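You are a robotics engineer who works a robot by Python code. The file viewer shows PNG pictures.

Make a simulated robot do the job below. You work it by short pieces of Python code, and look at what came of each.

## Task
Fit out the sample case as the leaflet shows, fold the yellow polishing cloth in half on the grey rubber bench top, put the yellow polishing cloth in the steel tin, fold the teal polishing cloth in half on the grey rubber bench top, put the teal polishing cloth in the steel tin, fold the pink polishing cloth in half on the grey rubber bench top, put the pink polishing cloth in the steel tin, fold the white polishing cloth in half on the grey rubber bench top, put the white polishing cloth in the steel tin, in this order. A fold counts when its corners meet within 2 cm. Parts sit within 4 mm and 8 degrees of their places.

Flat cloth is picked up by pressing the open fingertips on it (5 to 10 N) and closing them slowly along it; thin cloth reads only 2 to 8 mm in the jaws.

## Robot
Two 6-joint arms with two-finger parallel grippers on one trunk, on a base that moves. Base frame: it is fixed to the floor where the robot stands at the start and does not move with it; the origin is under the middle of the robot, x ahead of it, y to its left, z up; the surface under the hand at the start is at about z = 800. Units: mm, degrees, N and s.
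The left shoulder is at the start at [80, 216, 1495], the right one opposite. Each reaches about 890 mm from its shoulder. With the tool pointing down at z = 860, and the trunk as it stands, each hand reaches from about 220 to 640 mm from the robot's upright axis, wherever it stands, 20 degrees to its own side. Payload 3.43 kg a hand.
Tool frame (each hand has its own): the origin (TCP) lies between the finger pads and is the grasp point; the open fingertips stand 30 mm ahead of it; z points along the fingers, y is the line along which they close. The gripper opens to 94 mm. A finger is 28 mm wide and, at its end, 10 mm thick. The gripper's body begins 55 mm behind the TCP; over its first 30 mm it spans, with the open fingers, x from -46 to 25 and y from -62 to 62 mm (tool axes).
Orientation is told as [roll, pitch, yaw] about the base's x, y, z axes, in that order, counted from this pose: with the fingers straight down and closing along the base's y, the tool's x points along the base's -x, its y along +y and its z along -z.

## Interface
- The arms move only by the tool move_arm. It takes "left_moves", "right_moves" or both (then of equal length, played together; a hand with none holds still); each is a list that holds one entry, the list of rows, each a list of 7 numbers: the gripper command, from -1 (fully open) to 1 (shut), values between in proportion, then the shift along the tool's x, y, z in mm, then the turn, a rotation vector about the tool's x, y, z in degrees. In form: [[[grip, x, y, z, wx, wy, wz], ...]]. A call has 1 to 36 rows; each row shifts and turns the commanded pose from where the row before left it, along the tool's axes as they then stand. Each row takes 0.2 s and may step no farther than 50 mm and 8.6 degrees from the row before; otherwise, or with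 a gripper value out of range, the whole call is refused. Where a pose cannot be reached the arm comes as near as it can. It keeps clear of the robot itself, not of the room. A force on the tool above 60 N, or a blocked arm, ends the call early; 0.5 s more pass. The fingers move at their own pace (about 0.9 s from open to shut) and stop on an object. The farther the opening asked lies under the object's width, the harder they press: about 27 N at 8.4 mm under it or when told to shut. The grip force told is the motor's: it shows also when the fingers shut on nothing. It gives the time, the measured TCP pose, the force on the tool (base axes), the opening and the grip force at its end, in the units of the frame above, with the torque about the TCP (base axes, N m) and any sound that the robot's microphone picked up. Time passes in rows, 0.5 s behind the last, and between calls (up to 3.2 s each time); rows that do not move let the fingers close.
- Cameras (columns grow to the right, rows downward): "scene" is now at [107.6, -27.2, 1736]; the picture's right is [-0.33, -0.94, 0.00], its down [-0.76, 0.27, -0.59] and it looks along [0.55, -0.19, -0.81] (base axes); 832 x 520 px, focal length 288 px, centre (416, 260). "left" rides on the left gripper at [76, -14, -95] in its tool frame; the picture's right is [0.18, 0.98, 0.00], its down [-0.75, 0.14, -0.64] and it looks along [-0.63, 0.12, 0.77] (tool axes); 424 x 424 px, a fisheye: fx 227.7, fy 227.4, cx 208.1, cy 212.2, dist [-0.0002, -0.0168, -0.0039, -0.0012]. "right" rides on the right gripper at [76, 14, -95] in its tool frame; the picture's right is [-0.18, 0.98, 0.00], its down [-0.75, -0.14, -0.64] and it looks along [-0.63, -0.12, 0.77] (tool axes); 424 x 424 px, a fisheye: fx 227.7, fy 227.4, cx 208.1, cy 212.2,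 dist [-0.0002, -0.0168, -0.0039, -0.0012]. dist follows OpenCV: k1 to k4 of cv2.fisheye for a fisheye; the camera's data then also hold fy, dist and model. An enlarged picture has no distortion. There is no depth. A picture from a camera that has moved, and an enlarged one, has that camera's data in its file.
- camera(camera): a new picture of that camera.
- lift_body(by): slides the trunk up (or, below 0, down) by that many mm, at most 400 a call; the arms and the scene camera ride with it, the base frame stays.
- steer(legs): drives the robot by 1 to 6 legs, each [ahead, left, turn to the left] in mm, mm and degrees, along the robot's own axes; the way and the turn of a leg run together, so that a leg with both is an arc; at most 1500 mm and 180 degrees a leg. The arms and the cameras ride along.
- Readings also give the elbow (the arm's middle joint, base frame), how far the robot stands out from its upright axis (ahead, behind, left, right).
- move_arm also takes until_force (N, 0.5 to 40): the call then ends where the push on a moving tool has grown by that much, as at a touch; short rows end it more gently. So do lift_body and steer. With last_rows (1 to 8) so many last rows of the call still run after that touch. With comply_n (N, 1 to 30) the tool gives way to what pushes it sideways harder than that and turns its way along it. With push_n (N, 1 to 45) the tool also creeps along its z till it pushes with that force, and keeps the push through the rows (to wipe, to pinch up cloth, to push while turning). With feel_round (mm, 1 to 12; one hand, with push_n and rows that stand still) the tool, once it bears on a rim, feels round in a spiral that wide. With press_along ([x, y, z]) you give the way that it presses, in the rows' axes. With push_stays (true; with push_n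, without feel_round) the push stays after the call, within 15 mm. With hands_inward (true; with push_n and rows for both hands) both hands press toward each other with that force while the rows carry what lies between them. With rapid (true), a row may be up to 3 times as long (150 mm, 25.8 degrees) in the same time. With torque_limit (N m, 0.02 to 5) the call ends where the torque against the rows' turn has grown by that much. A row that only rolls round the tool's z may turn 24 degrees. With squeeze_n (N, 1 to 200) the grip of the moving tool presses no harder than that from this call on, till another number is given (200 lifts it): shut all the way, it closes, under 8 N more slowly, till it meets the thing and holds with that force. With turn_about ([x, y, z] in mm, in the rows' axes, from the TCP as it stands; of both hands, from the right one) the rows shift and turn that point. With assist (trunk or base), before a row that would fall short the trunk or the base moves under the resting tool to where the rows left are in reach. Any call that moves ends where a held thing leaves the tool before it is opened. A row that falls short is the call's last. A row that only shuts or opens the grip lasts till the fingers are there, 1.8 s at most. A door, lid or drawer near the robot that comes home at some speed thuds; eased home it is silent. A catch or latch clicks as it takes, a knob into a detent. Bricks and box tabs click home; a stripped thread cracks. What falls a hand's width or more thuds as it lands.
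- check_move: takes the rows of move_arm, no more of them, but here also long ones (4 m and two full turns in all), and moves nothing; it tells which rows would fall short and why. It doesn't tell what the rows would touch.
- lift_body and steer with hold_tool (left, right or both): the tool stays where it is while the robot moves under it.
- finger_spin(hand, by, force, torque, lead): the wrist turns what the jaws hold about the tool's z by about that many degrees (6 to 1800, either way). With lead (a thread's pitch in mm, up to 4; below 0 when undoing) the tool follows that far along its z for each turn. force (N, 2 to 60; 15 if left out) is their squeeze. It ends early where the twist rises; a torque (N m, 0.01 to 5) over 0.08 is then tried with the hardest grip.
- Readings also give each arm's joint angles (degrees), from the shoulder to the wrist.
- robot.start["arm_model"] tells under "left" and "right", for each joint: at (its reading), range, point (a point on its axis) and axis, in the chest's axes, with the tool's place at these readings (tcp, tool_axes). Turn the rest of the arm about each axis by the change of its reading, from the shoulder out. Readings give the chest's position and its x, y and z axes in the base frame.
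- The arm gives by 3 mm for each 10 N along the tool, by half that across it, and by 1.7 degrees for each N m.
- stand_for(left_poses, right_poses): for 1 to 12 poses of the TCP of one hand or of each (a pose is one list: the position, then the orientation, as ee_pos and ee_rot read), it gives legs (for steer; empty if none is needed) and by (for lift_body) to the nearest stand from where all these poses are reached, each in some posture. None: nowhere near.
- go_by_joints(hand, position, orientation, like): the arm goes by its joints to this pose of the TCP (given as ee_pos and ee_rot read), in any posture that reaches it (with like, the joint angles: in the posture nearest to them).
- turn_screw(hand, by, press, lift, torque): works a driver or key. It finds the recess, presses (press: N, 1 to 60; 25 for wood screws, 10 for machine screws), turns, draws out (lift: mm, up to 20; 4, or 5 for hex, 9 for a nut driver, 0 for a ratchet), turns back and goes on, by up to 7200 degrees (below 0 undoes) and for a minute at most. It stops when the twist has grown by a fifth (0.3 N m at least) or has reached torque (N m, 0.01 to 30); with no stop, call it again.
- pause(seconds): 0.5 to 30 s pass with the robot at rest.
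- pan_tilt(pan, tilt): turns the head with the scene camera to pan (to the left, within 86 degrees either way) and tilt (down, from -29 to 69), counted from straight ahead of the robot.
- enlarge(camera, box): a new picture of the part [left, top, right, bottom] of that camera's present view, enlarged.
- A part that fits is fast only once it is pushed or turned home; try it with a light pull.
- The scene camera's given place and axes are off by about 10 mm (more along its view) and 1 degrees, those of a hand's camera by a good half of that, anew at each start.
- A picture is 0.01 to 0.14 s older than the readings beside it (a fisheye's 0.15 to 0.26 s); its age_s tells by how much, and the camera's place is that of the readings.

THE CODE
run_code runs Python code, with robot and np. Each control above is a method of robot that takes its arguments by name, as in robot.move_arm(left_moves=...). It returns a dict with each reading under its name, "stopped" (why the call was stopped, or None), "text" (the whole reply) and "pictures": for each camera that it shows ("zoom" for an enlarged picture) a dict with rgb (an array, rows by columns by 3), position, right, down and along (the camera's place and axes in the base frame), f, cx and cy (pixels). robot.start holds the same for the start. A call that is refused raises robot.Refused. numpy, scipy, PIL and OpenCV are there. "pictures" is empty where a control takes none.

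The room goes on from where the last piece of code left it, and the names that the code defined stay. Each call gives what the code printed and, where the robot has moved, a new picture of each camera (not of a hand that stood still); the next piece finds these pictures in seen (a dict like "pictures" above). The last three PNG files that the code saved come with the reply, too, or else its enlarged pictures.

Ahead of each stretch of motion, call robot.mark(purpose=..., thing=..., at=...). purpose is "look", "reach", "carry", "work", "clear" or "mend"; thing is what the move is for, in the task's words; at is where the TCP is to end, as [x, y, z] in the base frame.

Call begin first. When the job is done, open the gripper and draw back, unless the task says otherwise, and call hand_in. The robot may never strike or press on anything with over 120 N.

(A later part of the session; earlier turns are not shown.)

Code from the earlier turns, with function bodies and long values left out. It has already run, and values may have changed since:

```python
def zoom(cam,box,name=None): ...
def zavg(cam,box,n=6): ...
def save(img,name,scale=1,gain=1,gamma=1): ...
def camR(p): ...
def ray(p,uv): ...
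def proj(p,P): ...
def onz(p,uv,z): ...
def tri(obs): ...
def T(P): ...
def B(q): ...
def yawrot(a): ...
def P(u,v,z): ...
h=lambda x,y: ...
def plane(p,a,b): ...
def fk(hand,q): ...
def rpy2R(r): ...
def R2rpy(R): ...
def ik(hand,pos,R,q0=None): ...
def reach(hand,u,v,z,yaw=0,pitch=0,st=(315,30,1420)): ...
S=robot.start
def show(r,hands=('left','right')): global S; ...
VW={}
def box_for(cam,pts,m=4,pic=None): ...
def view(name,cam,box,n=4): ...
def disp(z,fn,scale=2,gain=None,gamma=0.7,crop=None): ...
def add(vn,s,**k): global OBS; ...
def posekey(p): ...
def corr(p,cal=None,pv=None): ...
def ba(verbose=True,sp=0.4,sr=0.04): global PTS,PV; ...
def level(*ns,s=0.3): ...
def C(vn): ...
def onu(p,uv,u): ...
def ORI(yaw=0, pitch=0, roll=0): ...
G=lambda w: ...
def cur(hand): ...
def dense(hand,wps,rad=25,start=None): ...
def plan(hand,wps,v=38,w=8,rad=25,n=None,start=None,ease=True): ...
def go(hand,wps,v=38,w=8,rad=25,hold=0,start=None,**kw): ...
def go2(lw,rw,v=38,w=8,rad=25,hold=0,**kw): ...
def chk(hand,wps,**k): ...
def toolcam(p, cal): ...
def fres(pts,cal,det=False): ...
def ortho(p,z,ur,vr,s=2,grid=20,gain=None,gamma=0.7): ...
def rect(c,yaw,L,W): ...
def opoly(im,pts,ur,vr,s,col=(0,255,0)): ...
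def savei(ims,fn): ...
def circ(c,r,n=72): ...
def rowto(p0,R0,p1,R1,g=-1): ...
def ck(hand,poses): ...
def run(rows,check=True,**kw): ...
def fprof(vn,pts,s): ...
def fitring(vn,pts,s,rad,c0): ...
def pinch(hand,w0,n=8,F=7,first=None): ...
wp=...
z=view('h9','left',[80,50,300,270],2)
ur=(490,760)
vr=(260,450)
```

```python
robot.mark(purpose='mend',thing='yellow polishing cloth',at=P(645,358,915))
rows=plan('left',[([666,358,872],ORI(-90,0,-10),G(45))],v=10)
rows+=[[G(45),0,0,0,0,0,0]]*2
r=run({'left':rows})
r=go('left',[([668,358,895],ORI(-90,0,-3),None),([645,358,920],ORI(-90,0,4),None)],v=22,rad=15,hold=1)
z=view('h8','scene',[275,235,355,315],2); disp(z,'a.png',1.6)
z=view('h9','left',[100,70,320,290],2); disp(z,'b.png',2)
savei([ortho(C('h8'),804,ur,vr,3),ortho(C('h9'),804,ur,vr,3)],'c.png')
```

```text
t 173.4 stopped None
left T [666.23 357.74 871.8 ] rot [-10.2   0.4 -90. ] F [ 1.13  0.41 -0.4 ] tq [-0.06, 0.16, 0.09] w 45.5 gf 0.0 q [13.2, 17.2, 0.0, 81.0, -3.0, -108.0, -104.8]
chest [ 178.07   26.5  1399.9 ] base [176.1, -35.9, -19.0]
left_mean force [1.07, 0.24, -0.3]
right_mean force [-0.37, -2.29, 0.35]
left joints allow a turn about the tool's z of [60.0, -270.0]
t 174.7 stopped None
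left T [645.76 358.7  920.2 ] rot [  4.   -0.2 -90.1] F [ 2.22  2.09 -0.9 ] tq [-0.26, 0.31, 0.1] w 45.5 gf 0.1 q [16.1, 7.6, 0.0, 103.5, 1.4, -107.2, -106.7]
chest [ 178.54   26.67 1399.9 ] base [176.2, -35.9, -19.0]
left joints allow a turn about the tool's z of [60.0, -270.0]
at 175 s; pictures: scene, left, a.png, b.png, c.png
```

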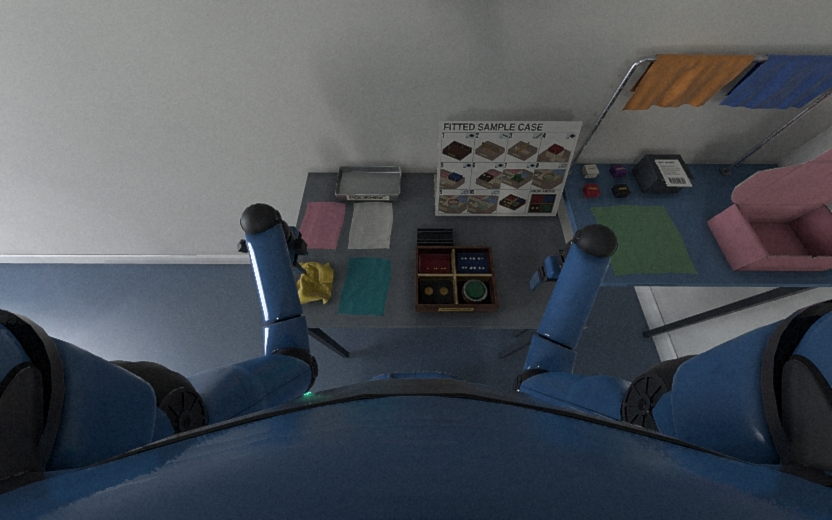

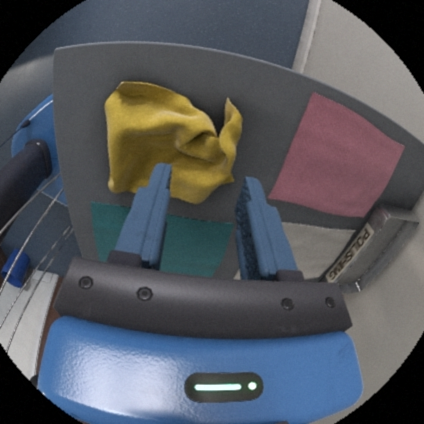

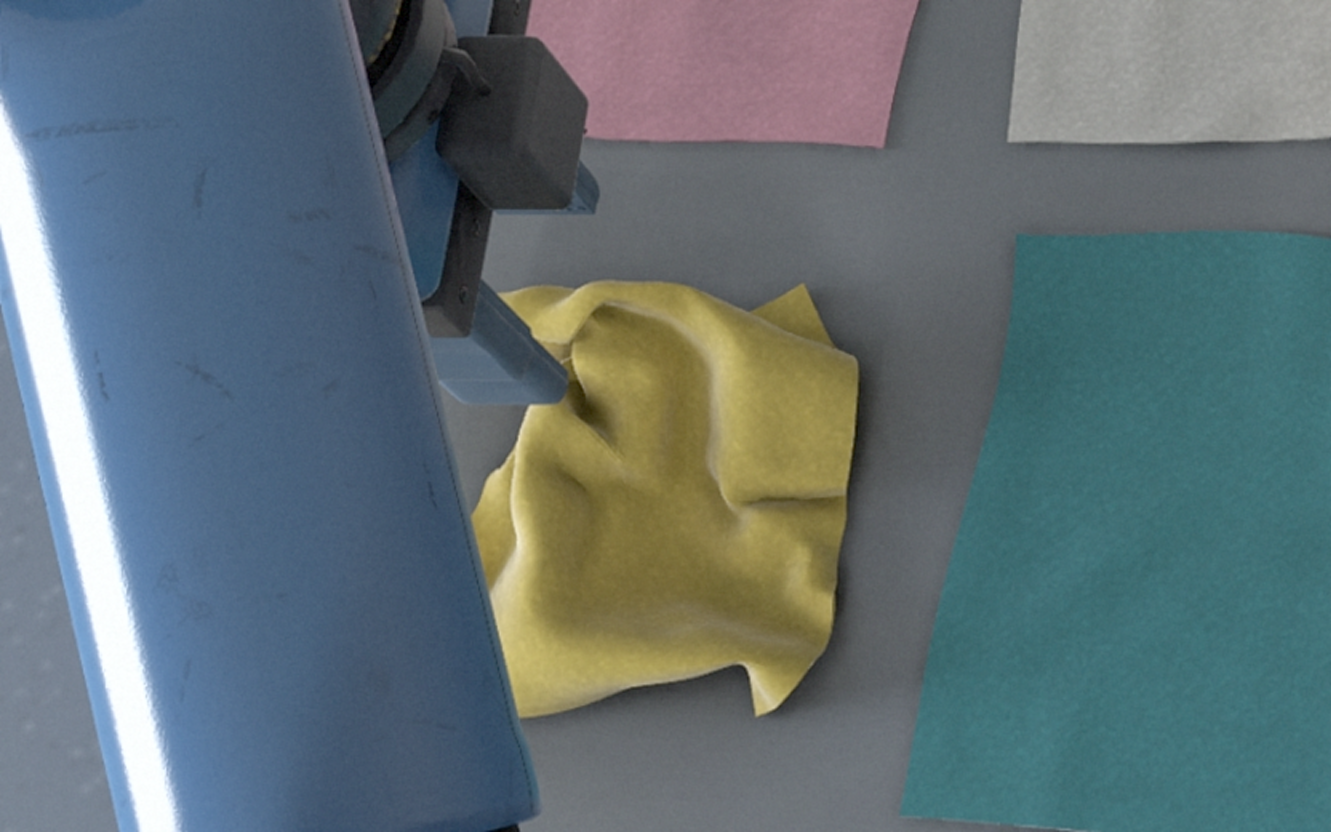

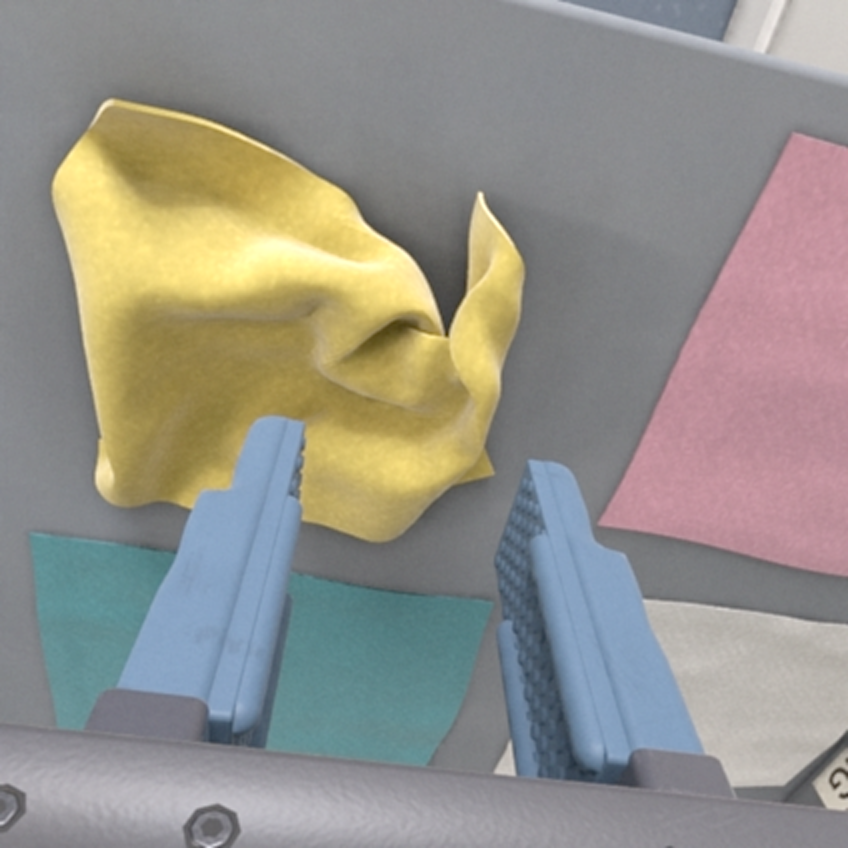

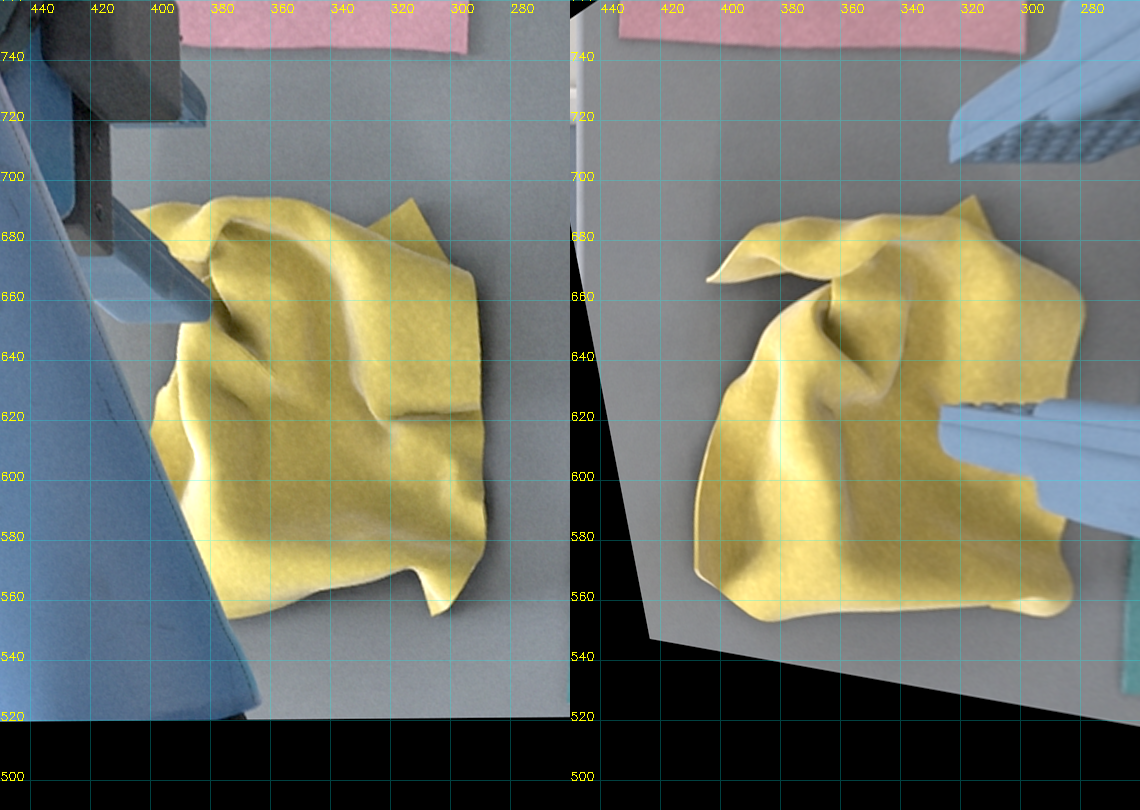

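```python
z=view('i1','left',[165,85,255,175],3); a1=disp(z,'a.png',2)
z=view('i2','scene',[292,258,340,308],3); a2=disp(z,'b.png',1.6)
r=robot.pause(seconds=4)
z=view('i3','left',[165,85,255,175],3); a3=disp(z,'c.png',2)
print(np.abs(VW['i1']['rgb']-VW['i3']['rgb']).mean())
```

```text
4.662565266405601
at 179 s; pictures: scene, a.png, b.png, c.png
```

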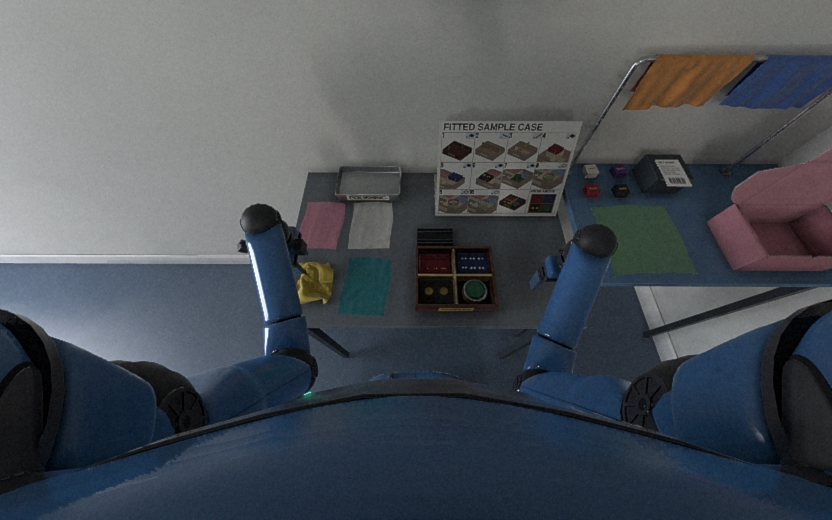

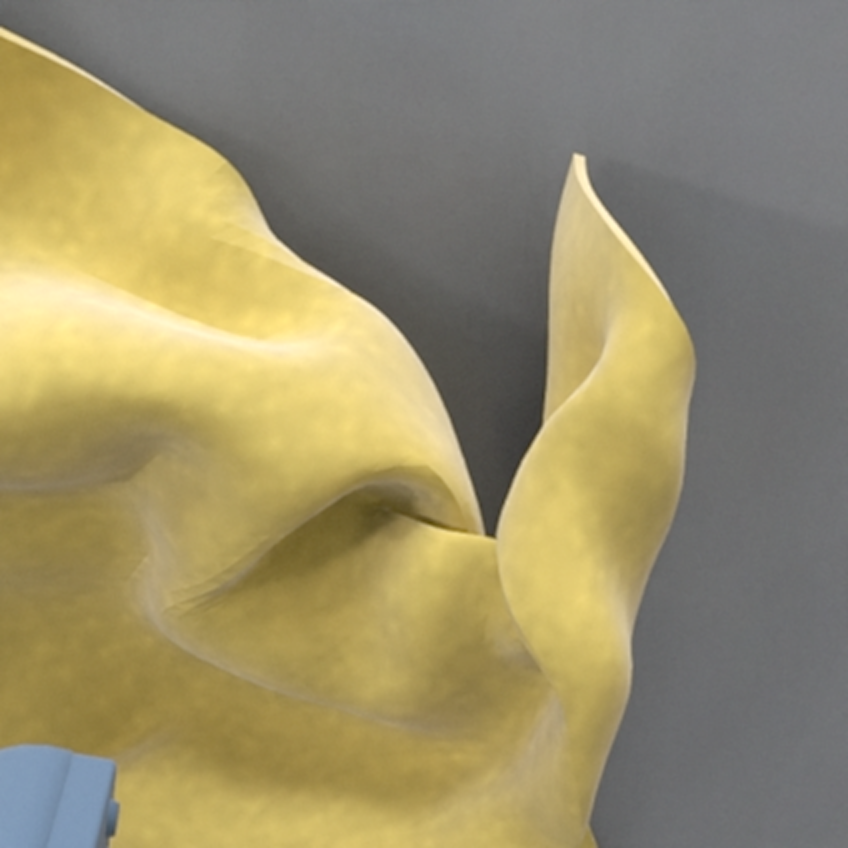

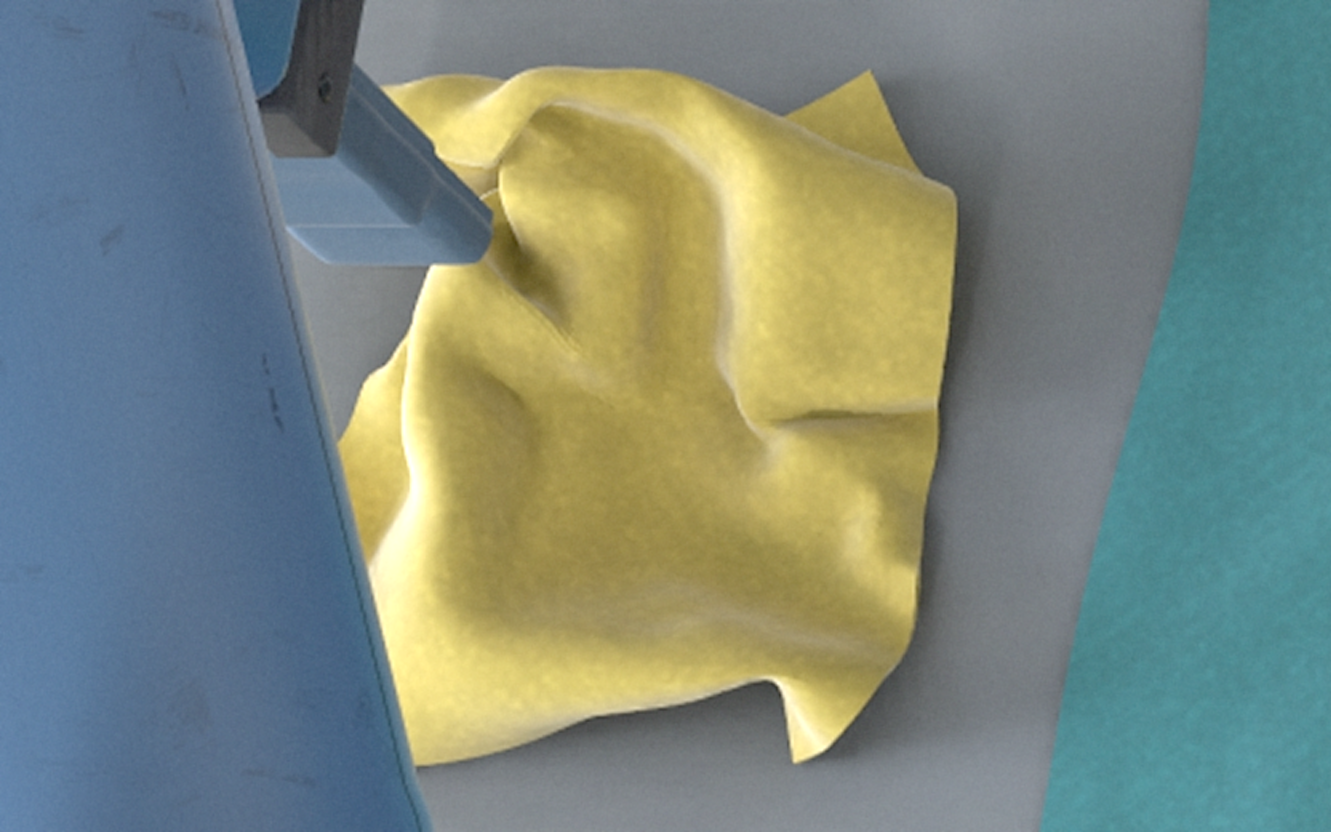

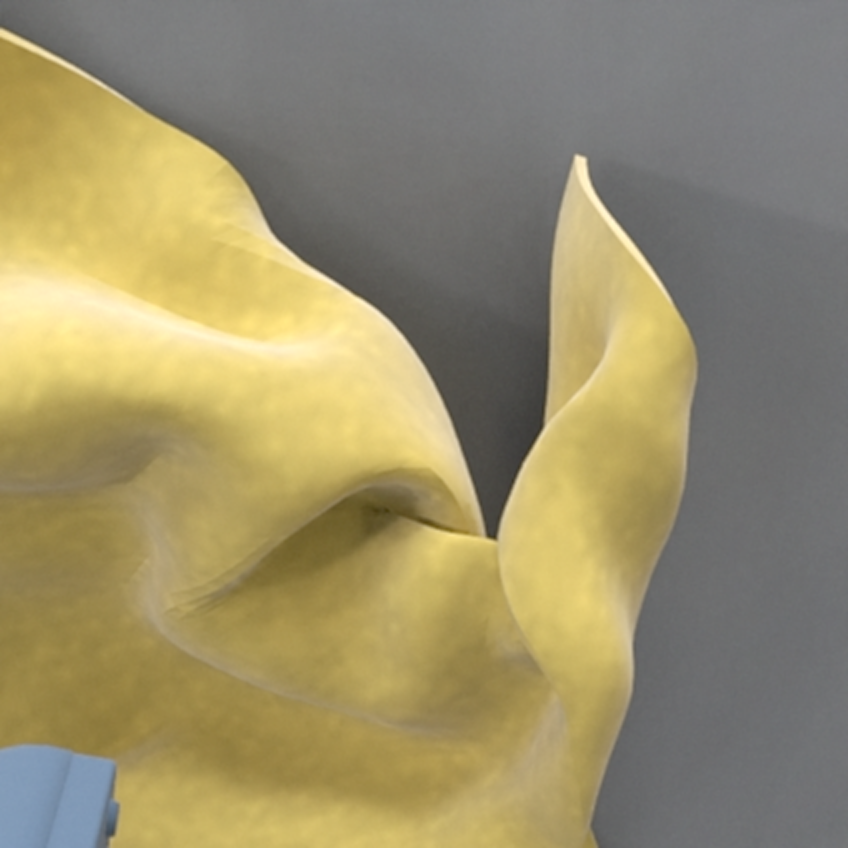

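```python
def tip2tcp(tip,R):
    return T(B(np.array(tip,float))-R@np.array([0,0,30.]))
def ck2(lp,rp):
    out={}
    for h,poses in (('left',lp),('right',rp)):
        p,R=cur(h); rows=[]
        for q,Rq in poses:
            rows.append(rowto(p,R,B(q),Rq)); p,R=B(q),Rq
        out[h+'_moves']=[rows]
    return robot.check_move(**out)['text']
for yaw,pit in [(60,-25),(60,-35),(75,-35),(75,-45),(90,-35)]:
    R=ORI(yaw,pit,0); t=tip2tcp([575,345,806],R)
    print(yaw,pit,t.round(),ck2([([680,402,900],ORI(-90,0,0)),([675,395,850],ORI(-90,0,0))],[([560,100,915],ORI(yaw/2,pit/2,0)),(t,R)]))
```

```text
60 -25 [569. 334. 833.] right hand would fall short: row 2 (row 2: the arm would meet the robot's body; short by 42.0 mm and 5.0 degrees; no clear posture reaches the last pose from here; it does with the base 0.0 mm ahead and 100.0 to the left; it does with the tool turned by [14.0, -2.0, 4.0] degrees about the base axes; with assist the robot looks for a place from which the rows are in reach)
60 -35 [566. 330. 831.] right hand would fall short: row 2 (row 2: the arm would meet the robot's body; short by 44.0 mm and 6.0 degrees; no clear posture reaches the last pose from here; it does with the base 0.0 mm ahead and 100.0 to the left; it does with the tool turned by [13.0, -3.0, 6.0] degrees about the base axes; with assist the robot looks for a place from which the rows are in reach)
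75 -35 [571. 328. 831.] every row is in reach
75 -45 [570. 325. 827.] every row is in reach
90 -35 [575. 328. 831.] every row is in reach
at 179 s; pictures: scene
```

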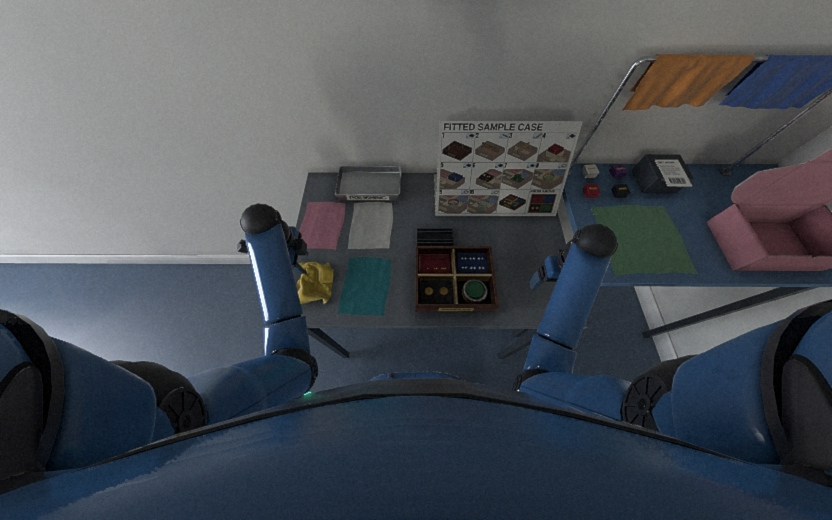

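```python
Rp=ORI(88,-35,0)
rw=[([565,-120,925],ORI(30,-12,0),G(30)),([570,150,915],ORI(70,-30,0),1),([574,330,872],Rp,1)]
lw=[([674,398,888],ORI(-90,0,0),G(40))]
n=len(plan('right',rw,42,8,60))
a=plan('left',lw,38,8,25,n);b=plan('right',rw,42,8,60,n)
print(n,robot.check_move(left_moves=[a],right_moves=[b])['text'])
print(ck2([([674,398,888],ORI(-90,0,0)),([674,398,850],ORI(-90,0,0)),([735,415,850],ORI(-90,0,0))],[([570,150,915],ORI(70,-30,0)),([574,337,836],Rp),([574,337,830],Rp)]))
```

```text
17 every row is in reach
every row is in reach
at 179 s; pictures: scene
```

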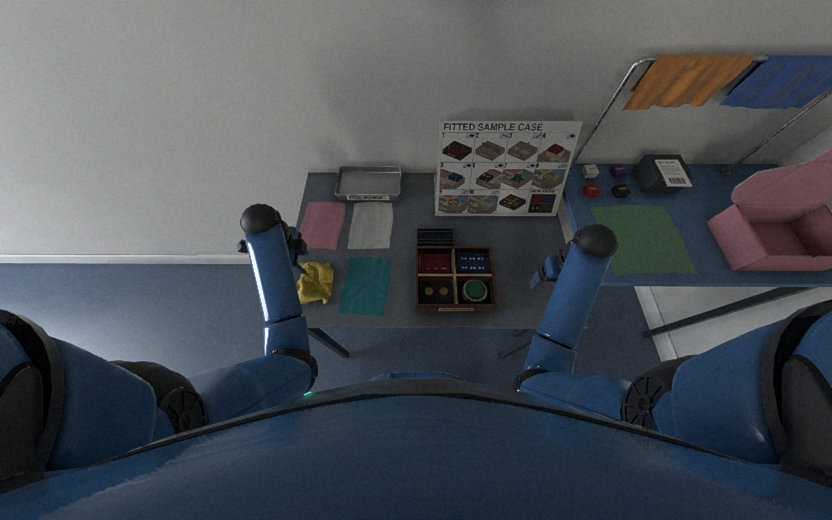

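```python
robot.mark(purpose='mend',thing='yellow polishing cloth',at=P(574,330,872))
a+=[[a[-1][0],0,0,0,0,0,0]];b+=[[b[-1][0],0,0,0,0,0,0]]
r=run({'left':a,'right':b})
z=view('j1','left',[70,90,290,310],2); i1=disp(z,'a.png',2)
z=view('j2','right',[150,70,370,290],2); i2=disp(z,'b.png',2)
z=view('j3','scene',[275,235,355,315],2); i3=disp(z,'c.png',1.6)
```

```text
t 182.7 stopped None
left T [673.76 398.15 888.  ] rot [  0.1  -0.3 -90.1] F [ 1.12 -0.44 -0.2 ] tq [-0.18, 0.04, 0.06] w 39.5 gf 0.1 q [19.4, 14.9, 0.0, 87.8, 0.3, -102.7, -110.4]
right T [573.72 330.03 872.9 ] rot [  0.1 -35.   88. ] F [ 0.55 -1.5  -0.5 ] tq [-0.01, 0.08, -0.12] w 17.0 gf 0.1 q [-51.5, 25.5, 0.0, 62.6, 22.6, -60.4, -42.0]
chest [ 177.92   26.34 1399.9 ] base [176.1, -36.0, -19.0]
left joints allow a turn about the tool's z of [60.0, -280.0]
right joints allow a turn about the tool's z of [110.0, -130.0]
at 183 s; pictures: scene, right, left, a.png, b.png, c.png
```

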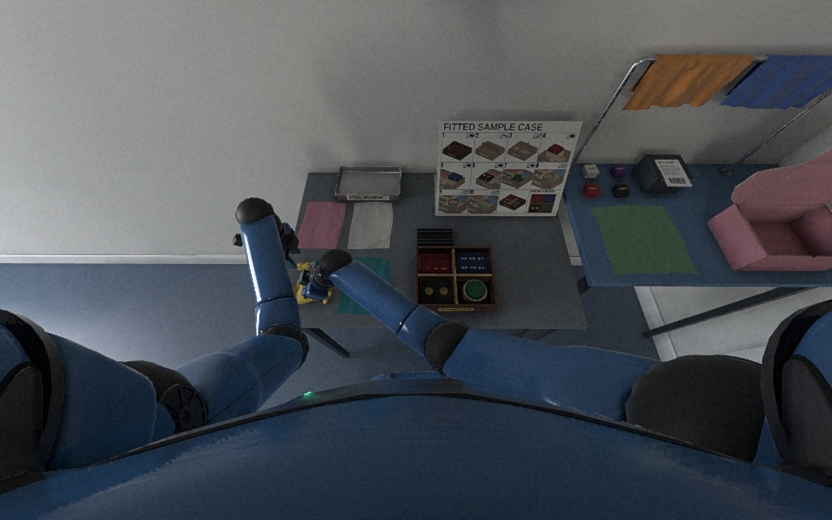

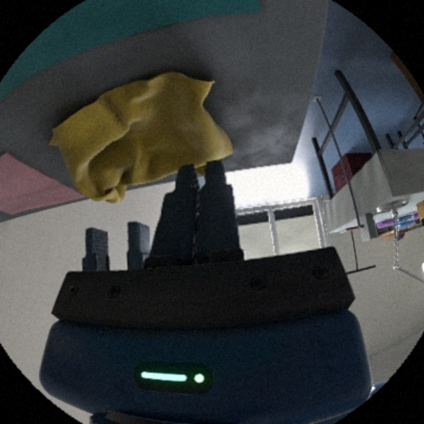

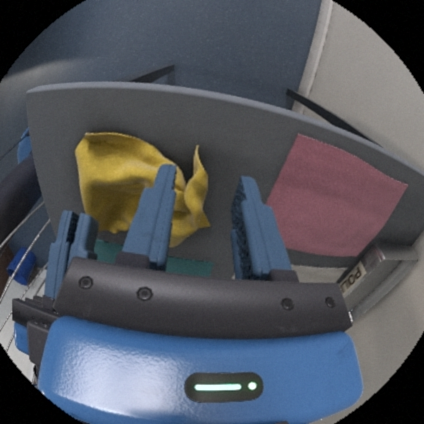

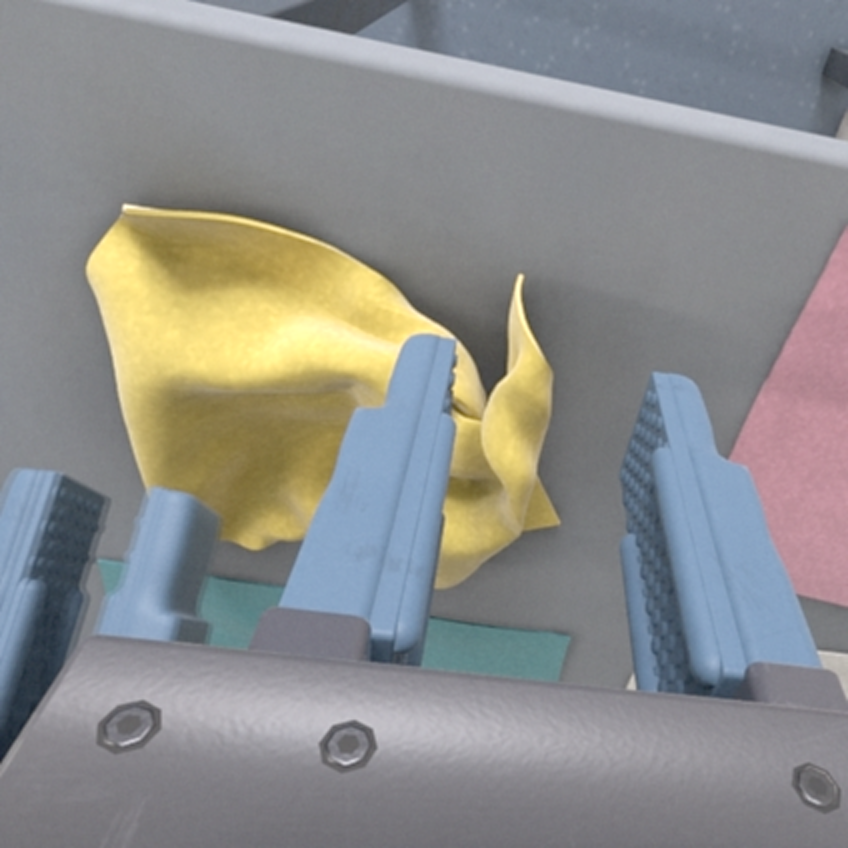

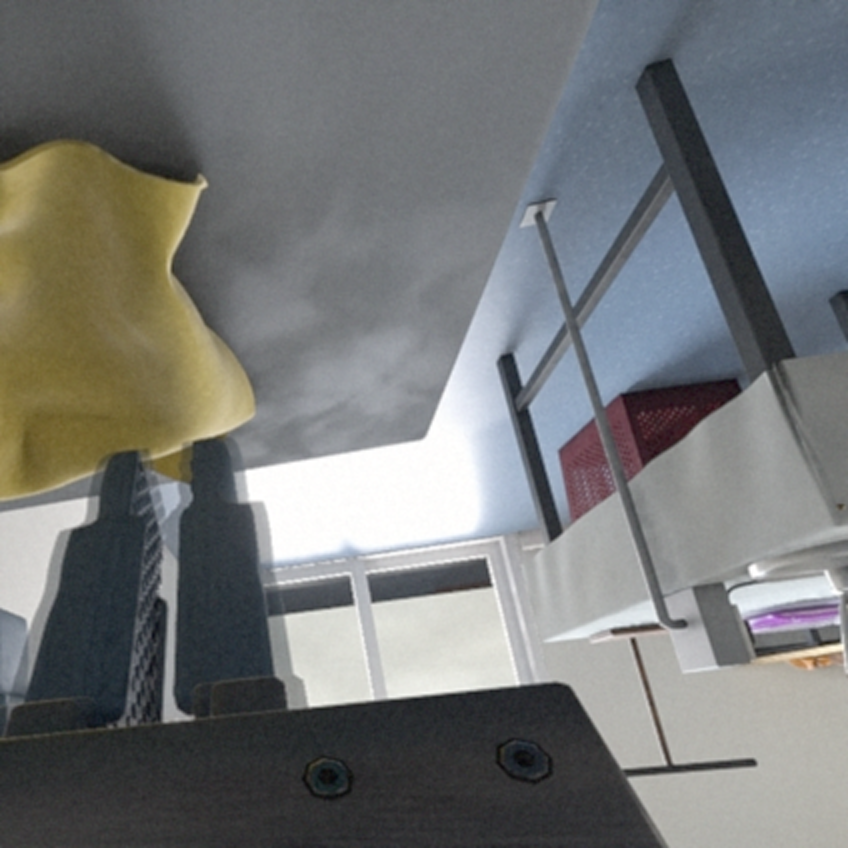

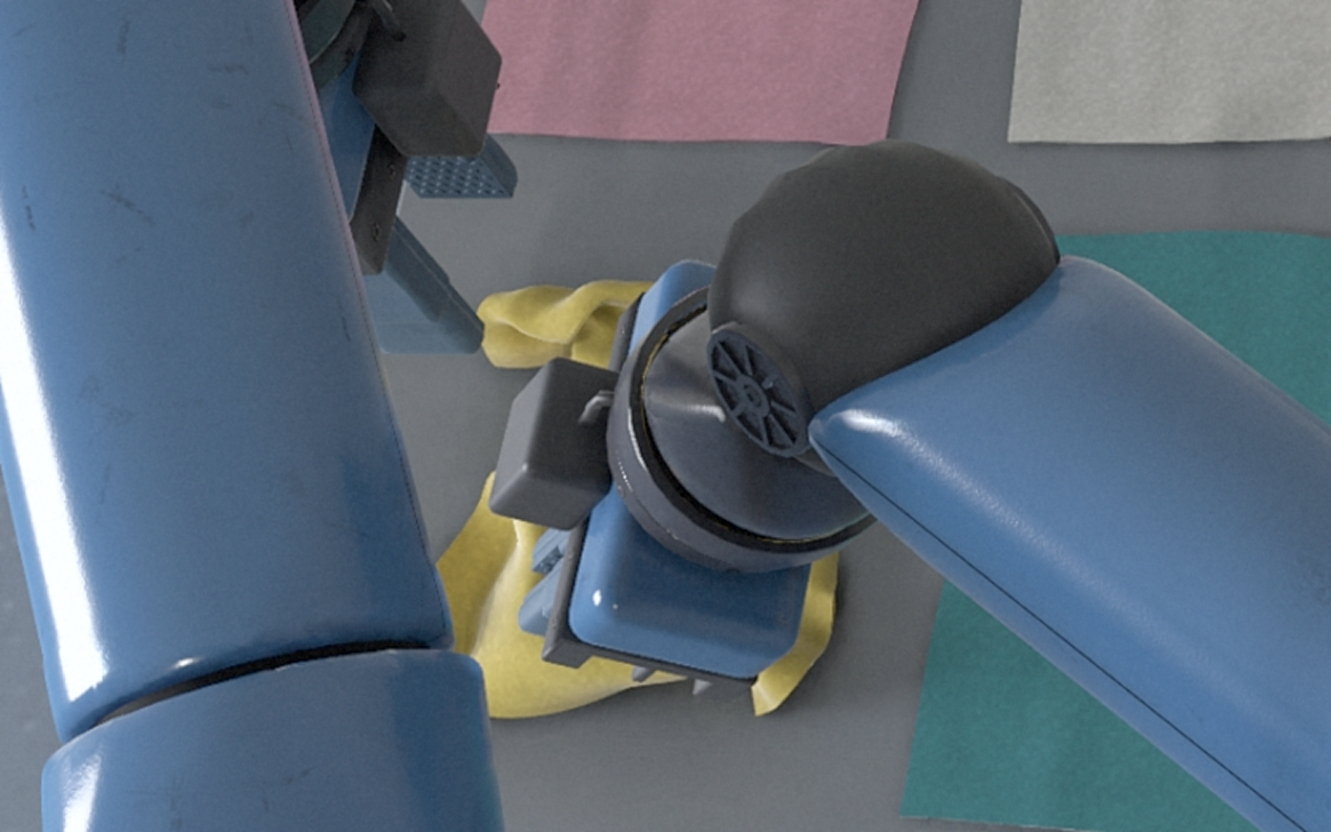

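```python
z=view('j2','right',[40,50,245,225],3); i2=disp(z,'b.png',2)
z=view('j4','left',[150,125,240,215],3); i1=disp(z,'a.png',2)
for nm,obs in [('D',[('h9',(480,192),2),('i3',(580,156),2),('j1',(520,275),2)]),('A',[('h9',(108,101),2),('j1',(124,206),2)]),('C',[('h9',(493,475),2),('j1',(560,523),2),('i2',(870,70),1.6)]),('notch',[('i3',(490,537),2),('j1',(482,419),2)])]:
    Pp,e=tri([(C(n),np.array(uv)/s) for n,uv,s in obs]); print(nm,T(Pp).round(1),np.round(e,1))
print(S['right_gripper_width'])
```

```text
D [666.5 404.2 802.5] [0.2 0.1 0.1]
A [572.8 410.3 818.4] [0.2 0.2]
C [695.6 313.5 801. ] [0.3 0.2 0.1]
notch [661.8 370.3 824.4] [0. 0.]
17.0
at 183 s; pictures: b.png, a.png
```

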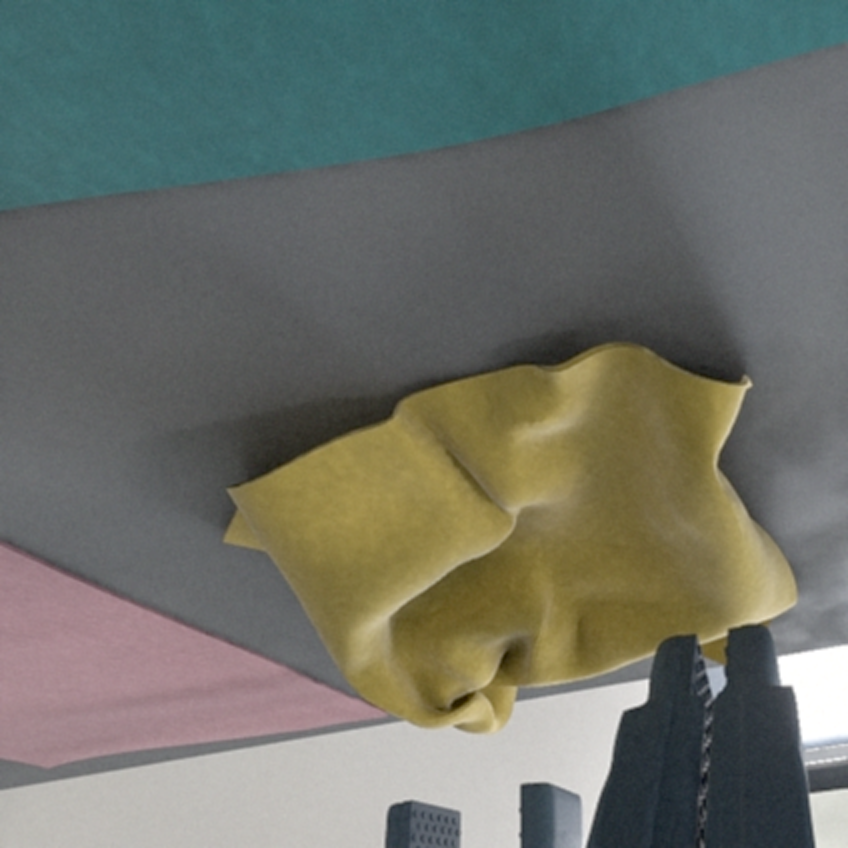

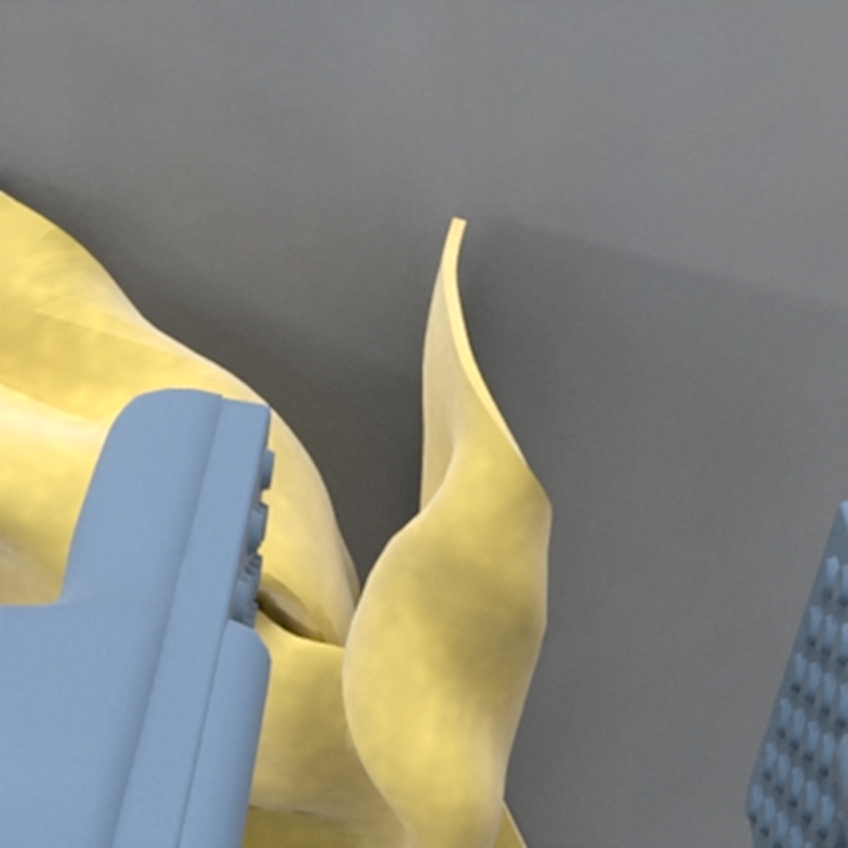

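```python
for nm,obs in [('kink',[('h9',(523,268),2),('i3',(695,360),2),('j4',(549,512),2)]),('curl',[('i3',(498,530),2),('j4',(344,680),2)]),('curl2',[('i3',(548,418),2),('j4',(420,515),2)])]:
    Pp,e=tri([(C(n),np.array(uv)/s) for n,uv,s in obs]); print(nm,T(Pp).round(1),np.round(e,1))
ur=(620,720);vr=(340,440)
ims=[]
for zz in (803,820,832):
    ims.append(np.vstack([ortho(C('j1'),zz,ur,vr,4,10),ortho(C('j3'),zz,ur,vr,4,10)]))
savei(ims,'a.png')
```

```text
kink [676.2 394.3 834.3] [0.7 0.5 1.1]
curl [661.2 374.9 836. ] [1.1 1.1]
curl2 [666.8 381.3 817.2] [0.4 0.4]
at 183 s; pictures: a.png
```

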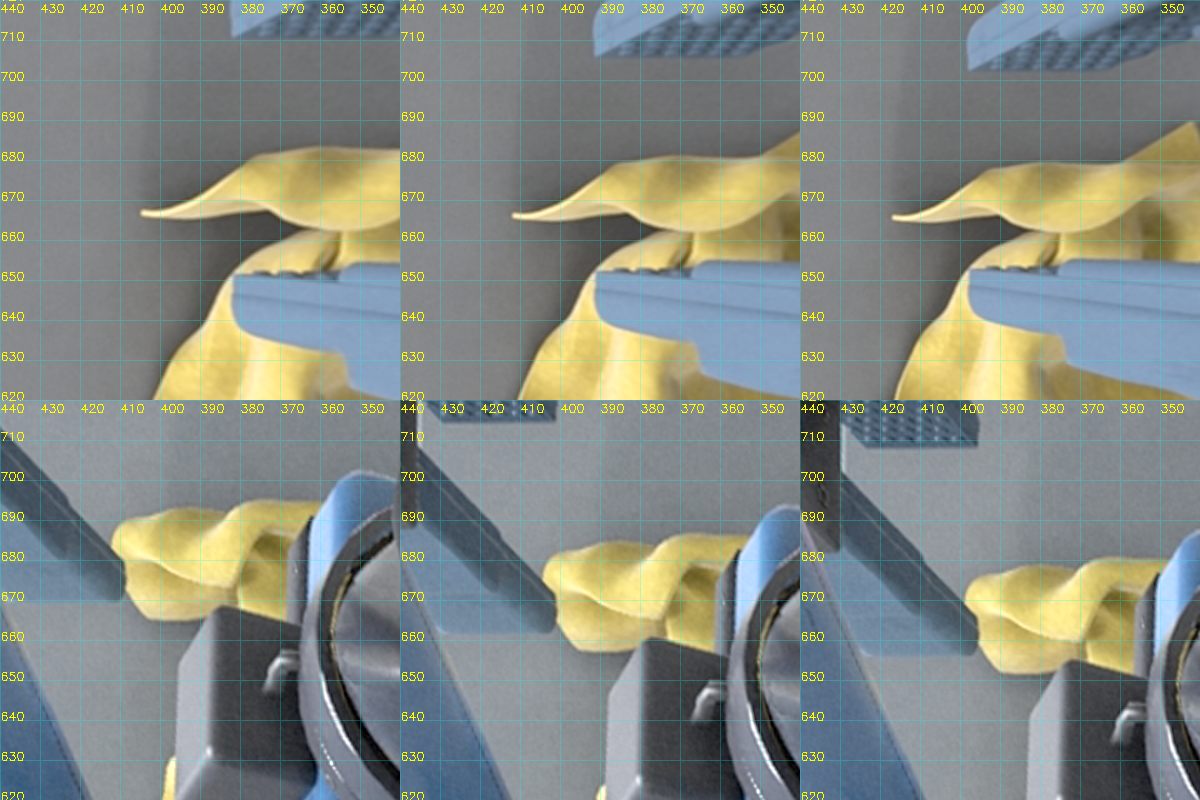

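```python
robot.mark(purpose='mend',thing='yellow polishing cloth',at=P(672,403,836))
lw=[([672,403,870],ORI(-90,0,0),G(24)),([672,403,836],ORI(-90,0,0),G(24))]
rw=[([574,336,858],Rp,1),([574,337,841],Rp,1)]
r=go2(lw,rw,v=14,rad=8)
p,R=cur('right'); dn=R.T@np.array([0,0,-1.]); print(dn)
r=run({'right':[[1,0,0,0,0,0,0]]*4},push_n=10,press_along=[float(x) for x in dn],push_stays=True); print(r['text'][:600])
z=view('k1','left',[70,90,290,310],2); i1=disp(z,'a.png',2)
z=view('k2','right',[30,60,260,290],2); i2=disp(z,'b.png',2)
```

```text
t 184.9 stopped None
left T [671.73 404.01 835.8 ] rot [  0.1   0.  -90.1] F [ 0.23 -0.34 -0.8 ] tq [-0.04, -0.19, -0.01] w 24.5 gf 0.0 q [20.1, 14.7, 0.0, 78.8, 0.0, -93.4, -111.1]
right T [573.91 337.12 841.2 ] rot [  0.1 -35.   87.9] F [ 0.1  -1.45 -1.9 ] tq [0.16, 0.07, -0.01] w 0.0 gf 3.8 q [-51.9, 28.1, 0.0, 52.5, 24.4, -53.4, -45.0]
chest [ 178.16   26.85 1399.9 ] base [176.1, -35.9, -19.0]
left joints allow a turn about the tool's z of [60.0, -280.0]
right joints allow a turn about the tool's z of [140.0, -120.0]
[ 0.57 -0.    0.82]
t 186.1 stopped None
right T [574.56 337.67 833.6 ] rot [  0.  -35.4  88. ] F [-1.66 -4.22 11.7 ] tq [0.02, 0.26, 0.09] w 0.0 gf 4.5 q [-51.8, 29.0, 0.0, 49.3, 25.4, -51.1, -46.5]
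chest [ 177.05   25.81 1400.  ] base [176.1, -36.0, -19.0]
left_mean force [0.4, -0.14, -1.22]
right_mean force [-1.53, -2.53, 5.84]
right_still pressing with 10
right joints allow a turn about the tool's z of [220.0, -120.0]
t: 186.1
left_ee_pos: [768.4, 149.5, 836.2]
left_ee_rot: [0.1, 0.1, -110.1]
left_wrist_force: [1.0, -0.1, -1.9]
left_mean force: [0.4, -0.14, -1.22]
left_torque: [0.0, -0.05, -0.14]
left_gripper_width: 24.5
left_gripper_force: 0.1
left_joint angles: [20.1, 14.6, 0.0, 78.8, 0.0, -93.3, -111.1]
left_elbow: [449.0, 144.0, 1059.0]
right_ee_pos: [655.4, 120.8, 833.6]
right_ee_rot: [0.0, -35.4, 68.0]
right_wrist_force: [-3.0, -3.4, 11.7]
right_mean force: [-1.53, -2.53, 5.84]
right_still pressing with: 10
right_torque: [0.02, 0.26, 0.09]
right_gripper_width: 0.0
right_gripper_force: 4.5
right_joint
at 186 s; pictures: scene, right, left, a.png, b.png
```

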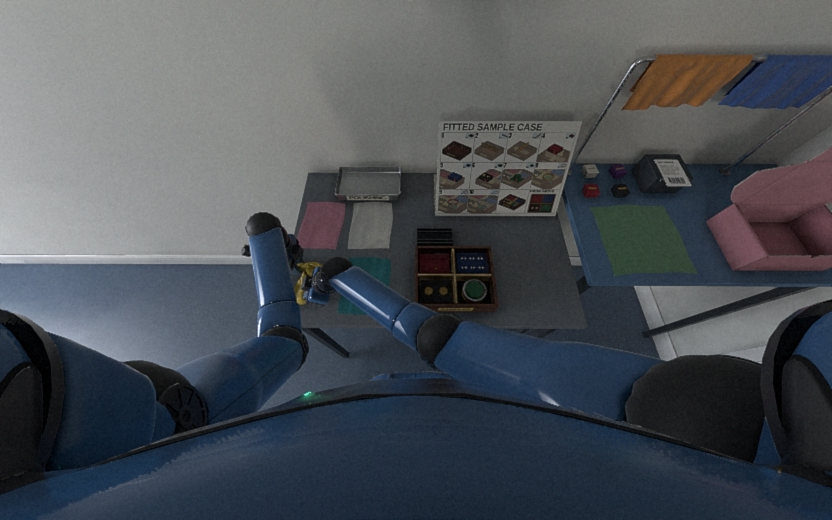

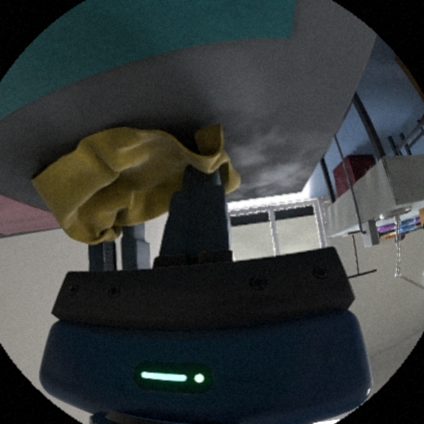

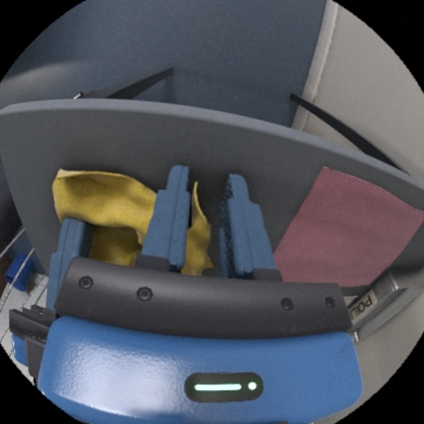

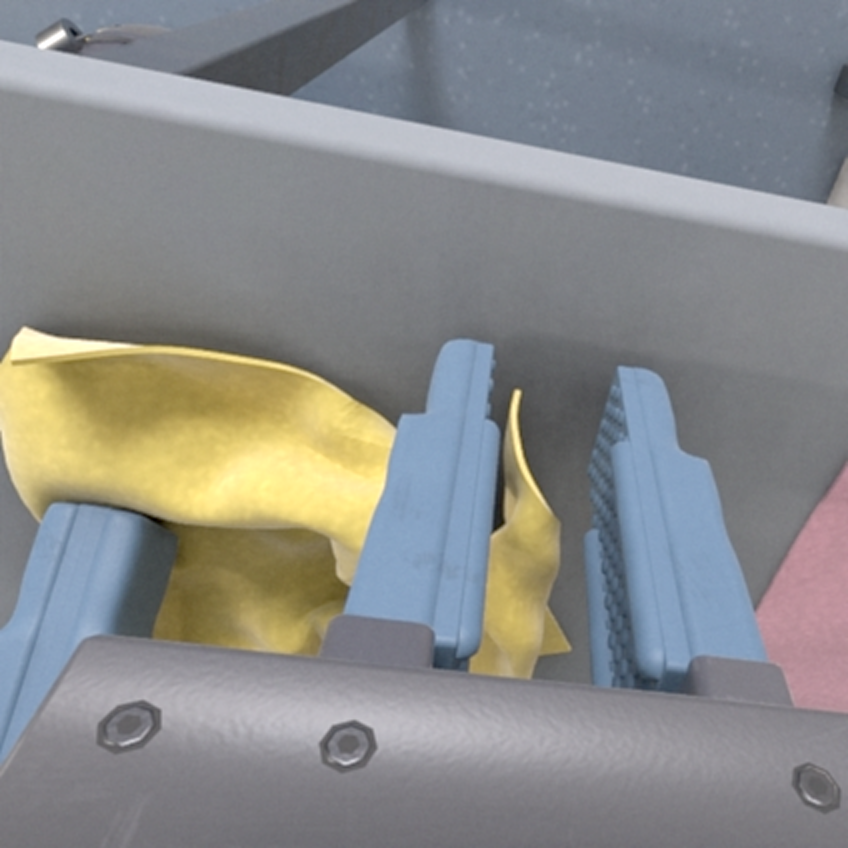

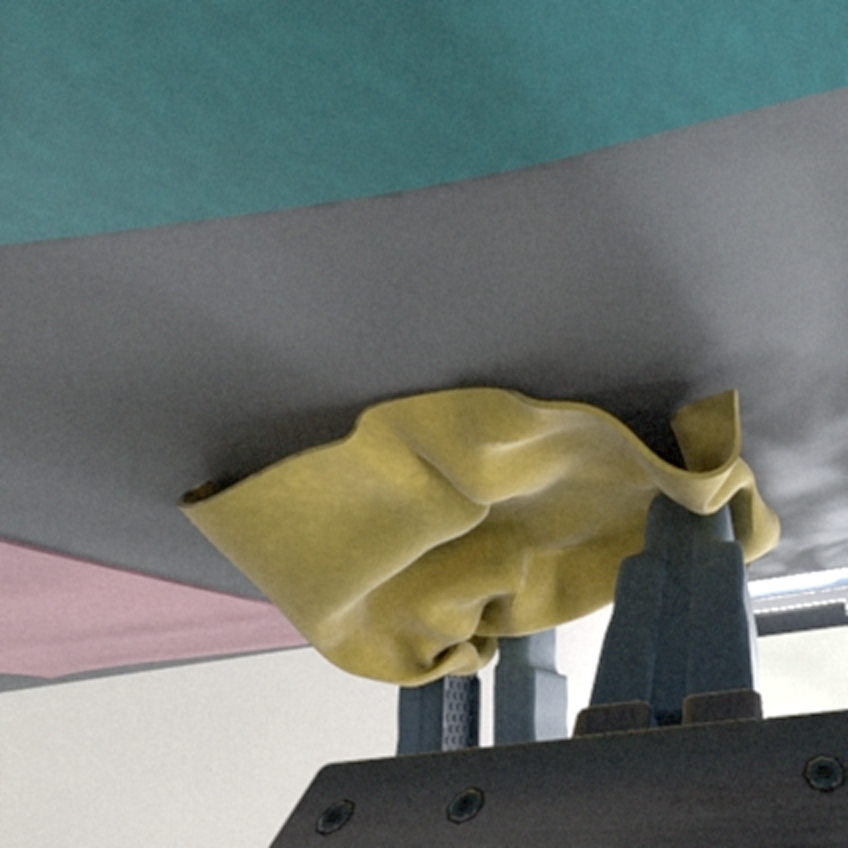

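```python
robot.mark(purpose='mend',thing='yellow polishing cloth',at=P(700,426,838))
r=run({'left':[[1,0,0,0,0,0,0]]})
R1=ORI(-90,0,22); t1=tip2tcp([708,424,811],R1); print(t1)
r=go('left',[(t1,R1,1)],v=6,w=4,until_force=8)
print(S['right_wrist_force'])
z=view('k1','left',[30,90,250,310],2); i1=disp(z,'a.png',2)
z=view('k2','right',[10,60,250,300],2); i2=disp(z,'b.png',2)
z=view('k3','scene',[275,235,355,315],2); i3=disp(z,'c.png',1.6)
```

```text
t 186.8 stopped None
left T [670.59 403.06 836.2 ] rot [  0.1   0.1 -89.6] F [ 0.79  1.35 -0.4 ] tq [-0.11, 0.02, 0.02] w 6.3 gf 27.0 q [20.0, 14.5, 0.0, 79.0, 0.0, -93.4, -110.6]
chest [ 177.17   26.07 1399.9 ] base [176.2, -35.9, -19.0]
left_mean force [1.18, 0.75, -0.69]
right_mean force [-2.07, -2.95, 10.72]
right_still pressing with 10
left joints allow a turn about the tool's z of [60.0, -280.0]
[696.76 424.   838.82]
t 189.1 stopped None
left T [697.84 424.37 839.2 ] rot [ 21.8   0.  -90.3] F [ 0.03 -1.26  1.3 ] tq [0.1, -0.19, 0.07] w 6.1 gf 27.2 q [25.3, 8.7, 0.0, 84.7, 9.9, -74.0, -117.7]
chest [ 177.05   25.81 1399.9 ] base [176.1, -35.9, -19.0]
right_still pressing with 10
left joints allow a turn about the tool's z of [50.0, -290.0]
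[-1.7, -2.6, 8.8]
at 191 s; pictures: scene, left, a.png, b.png, c.png
```

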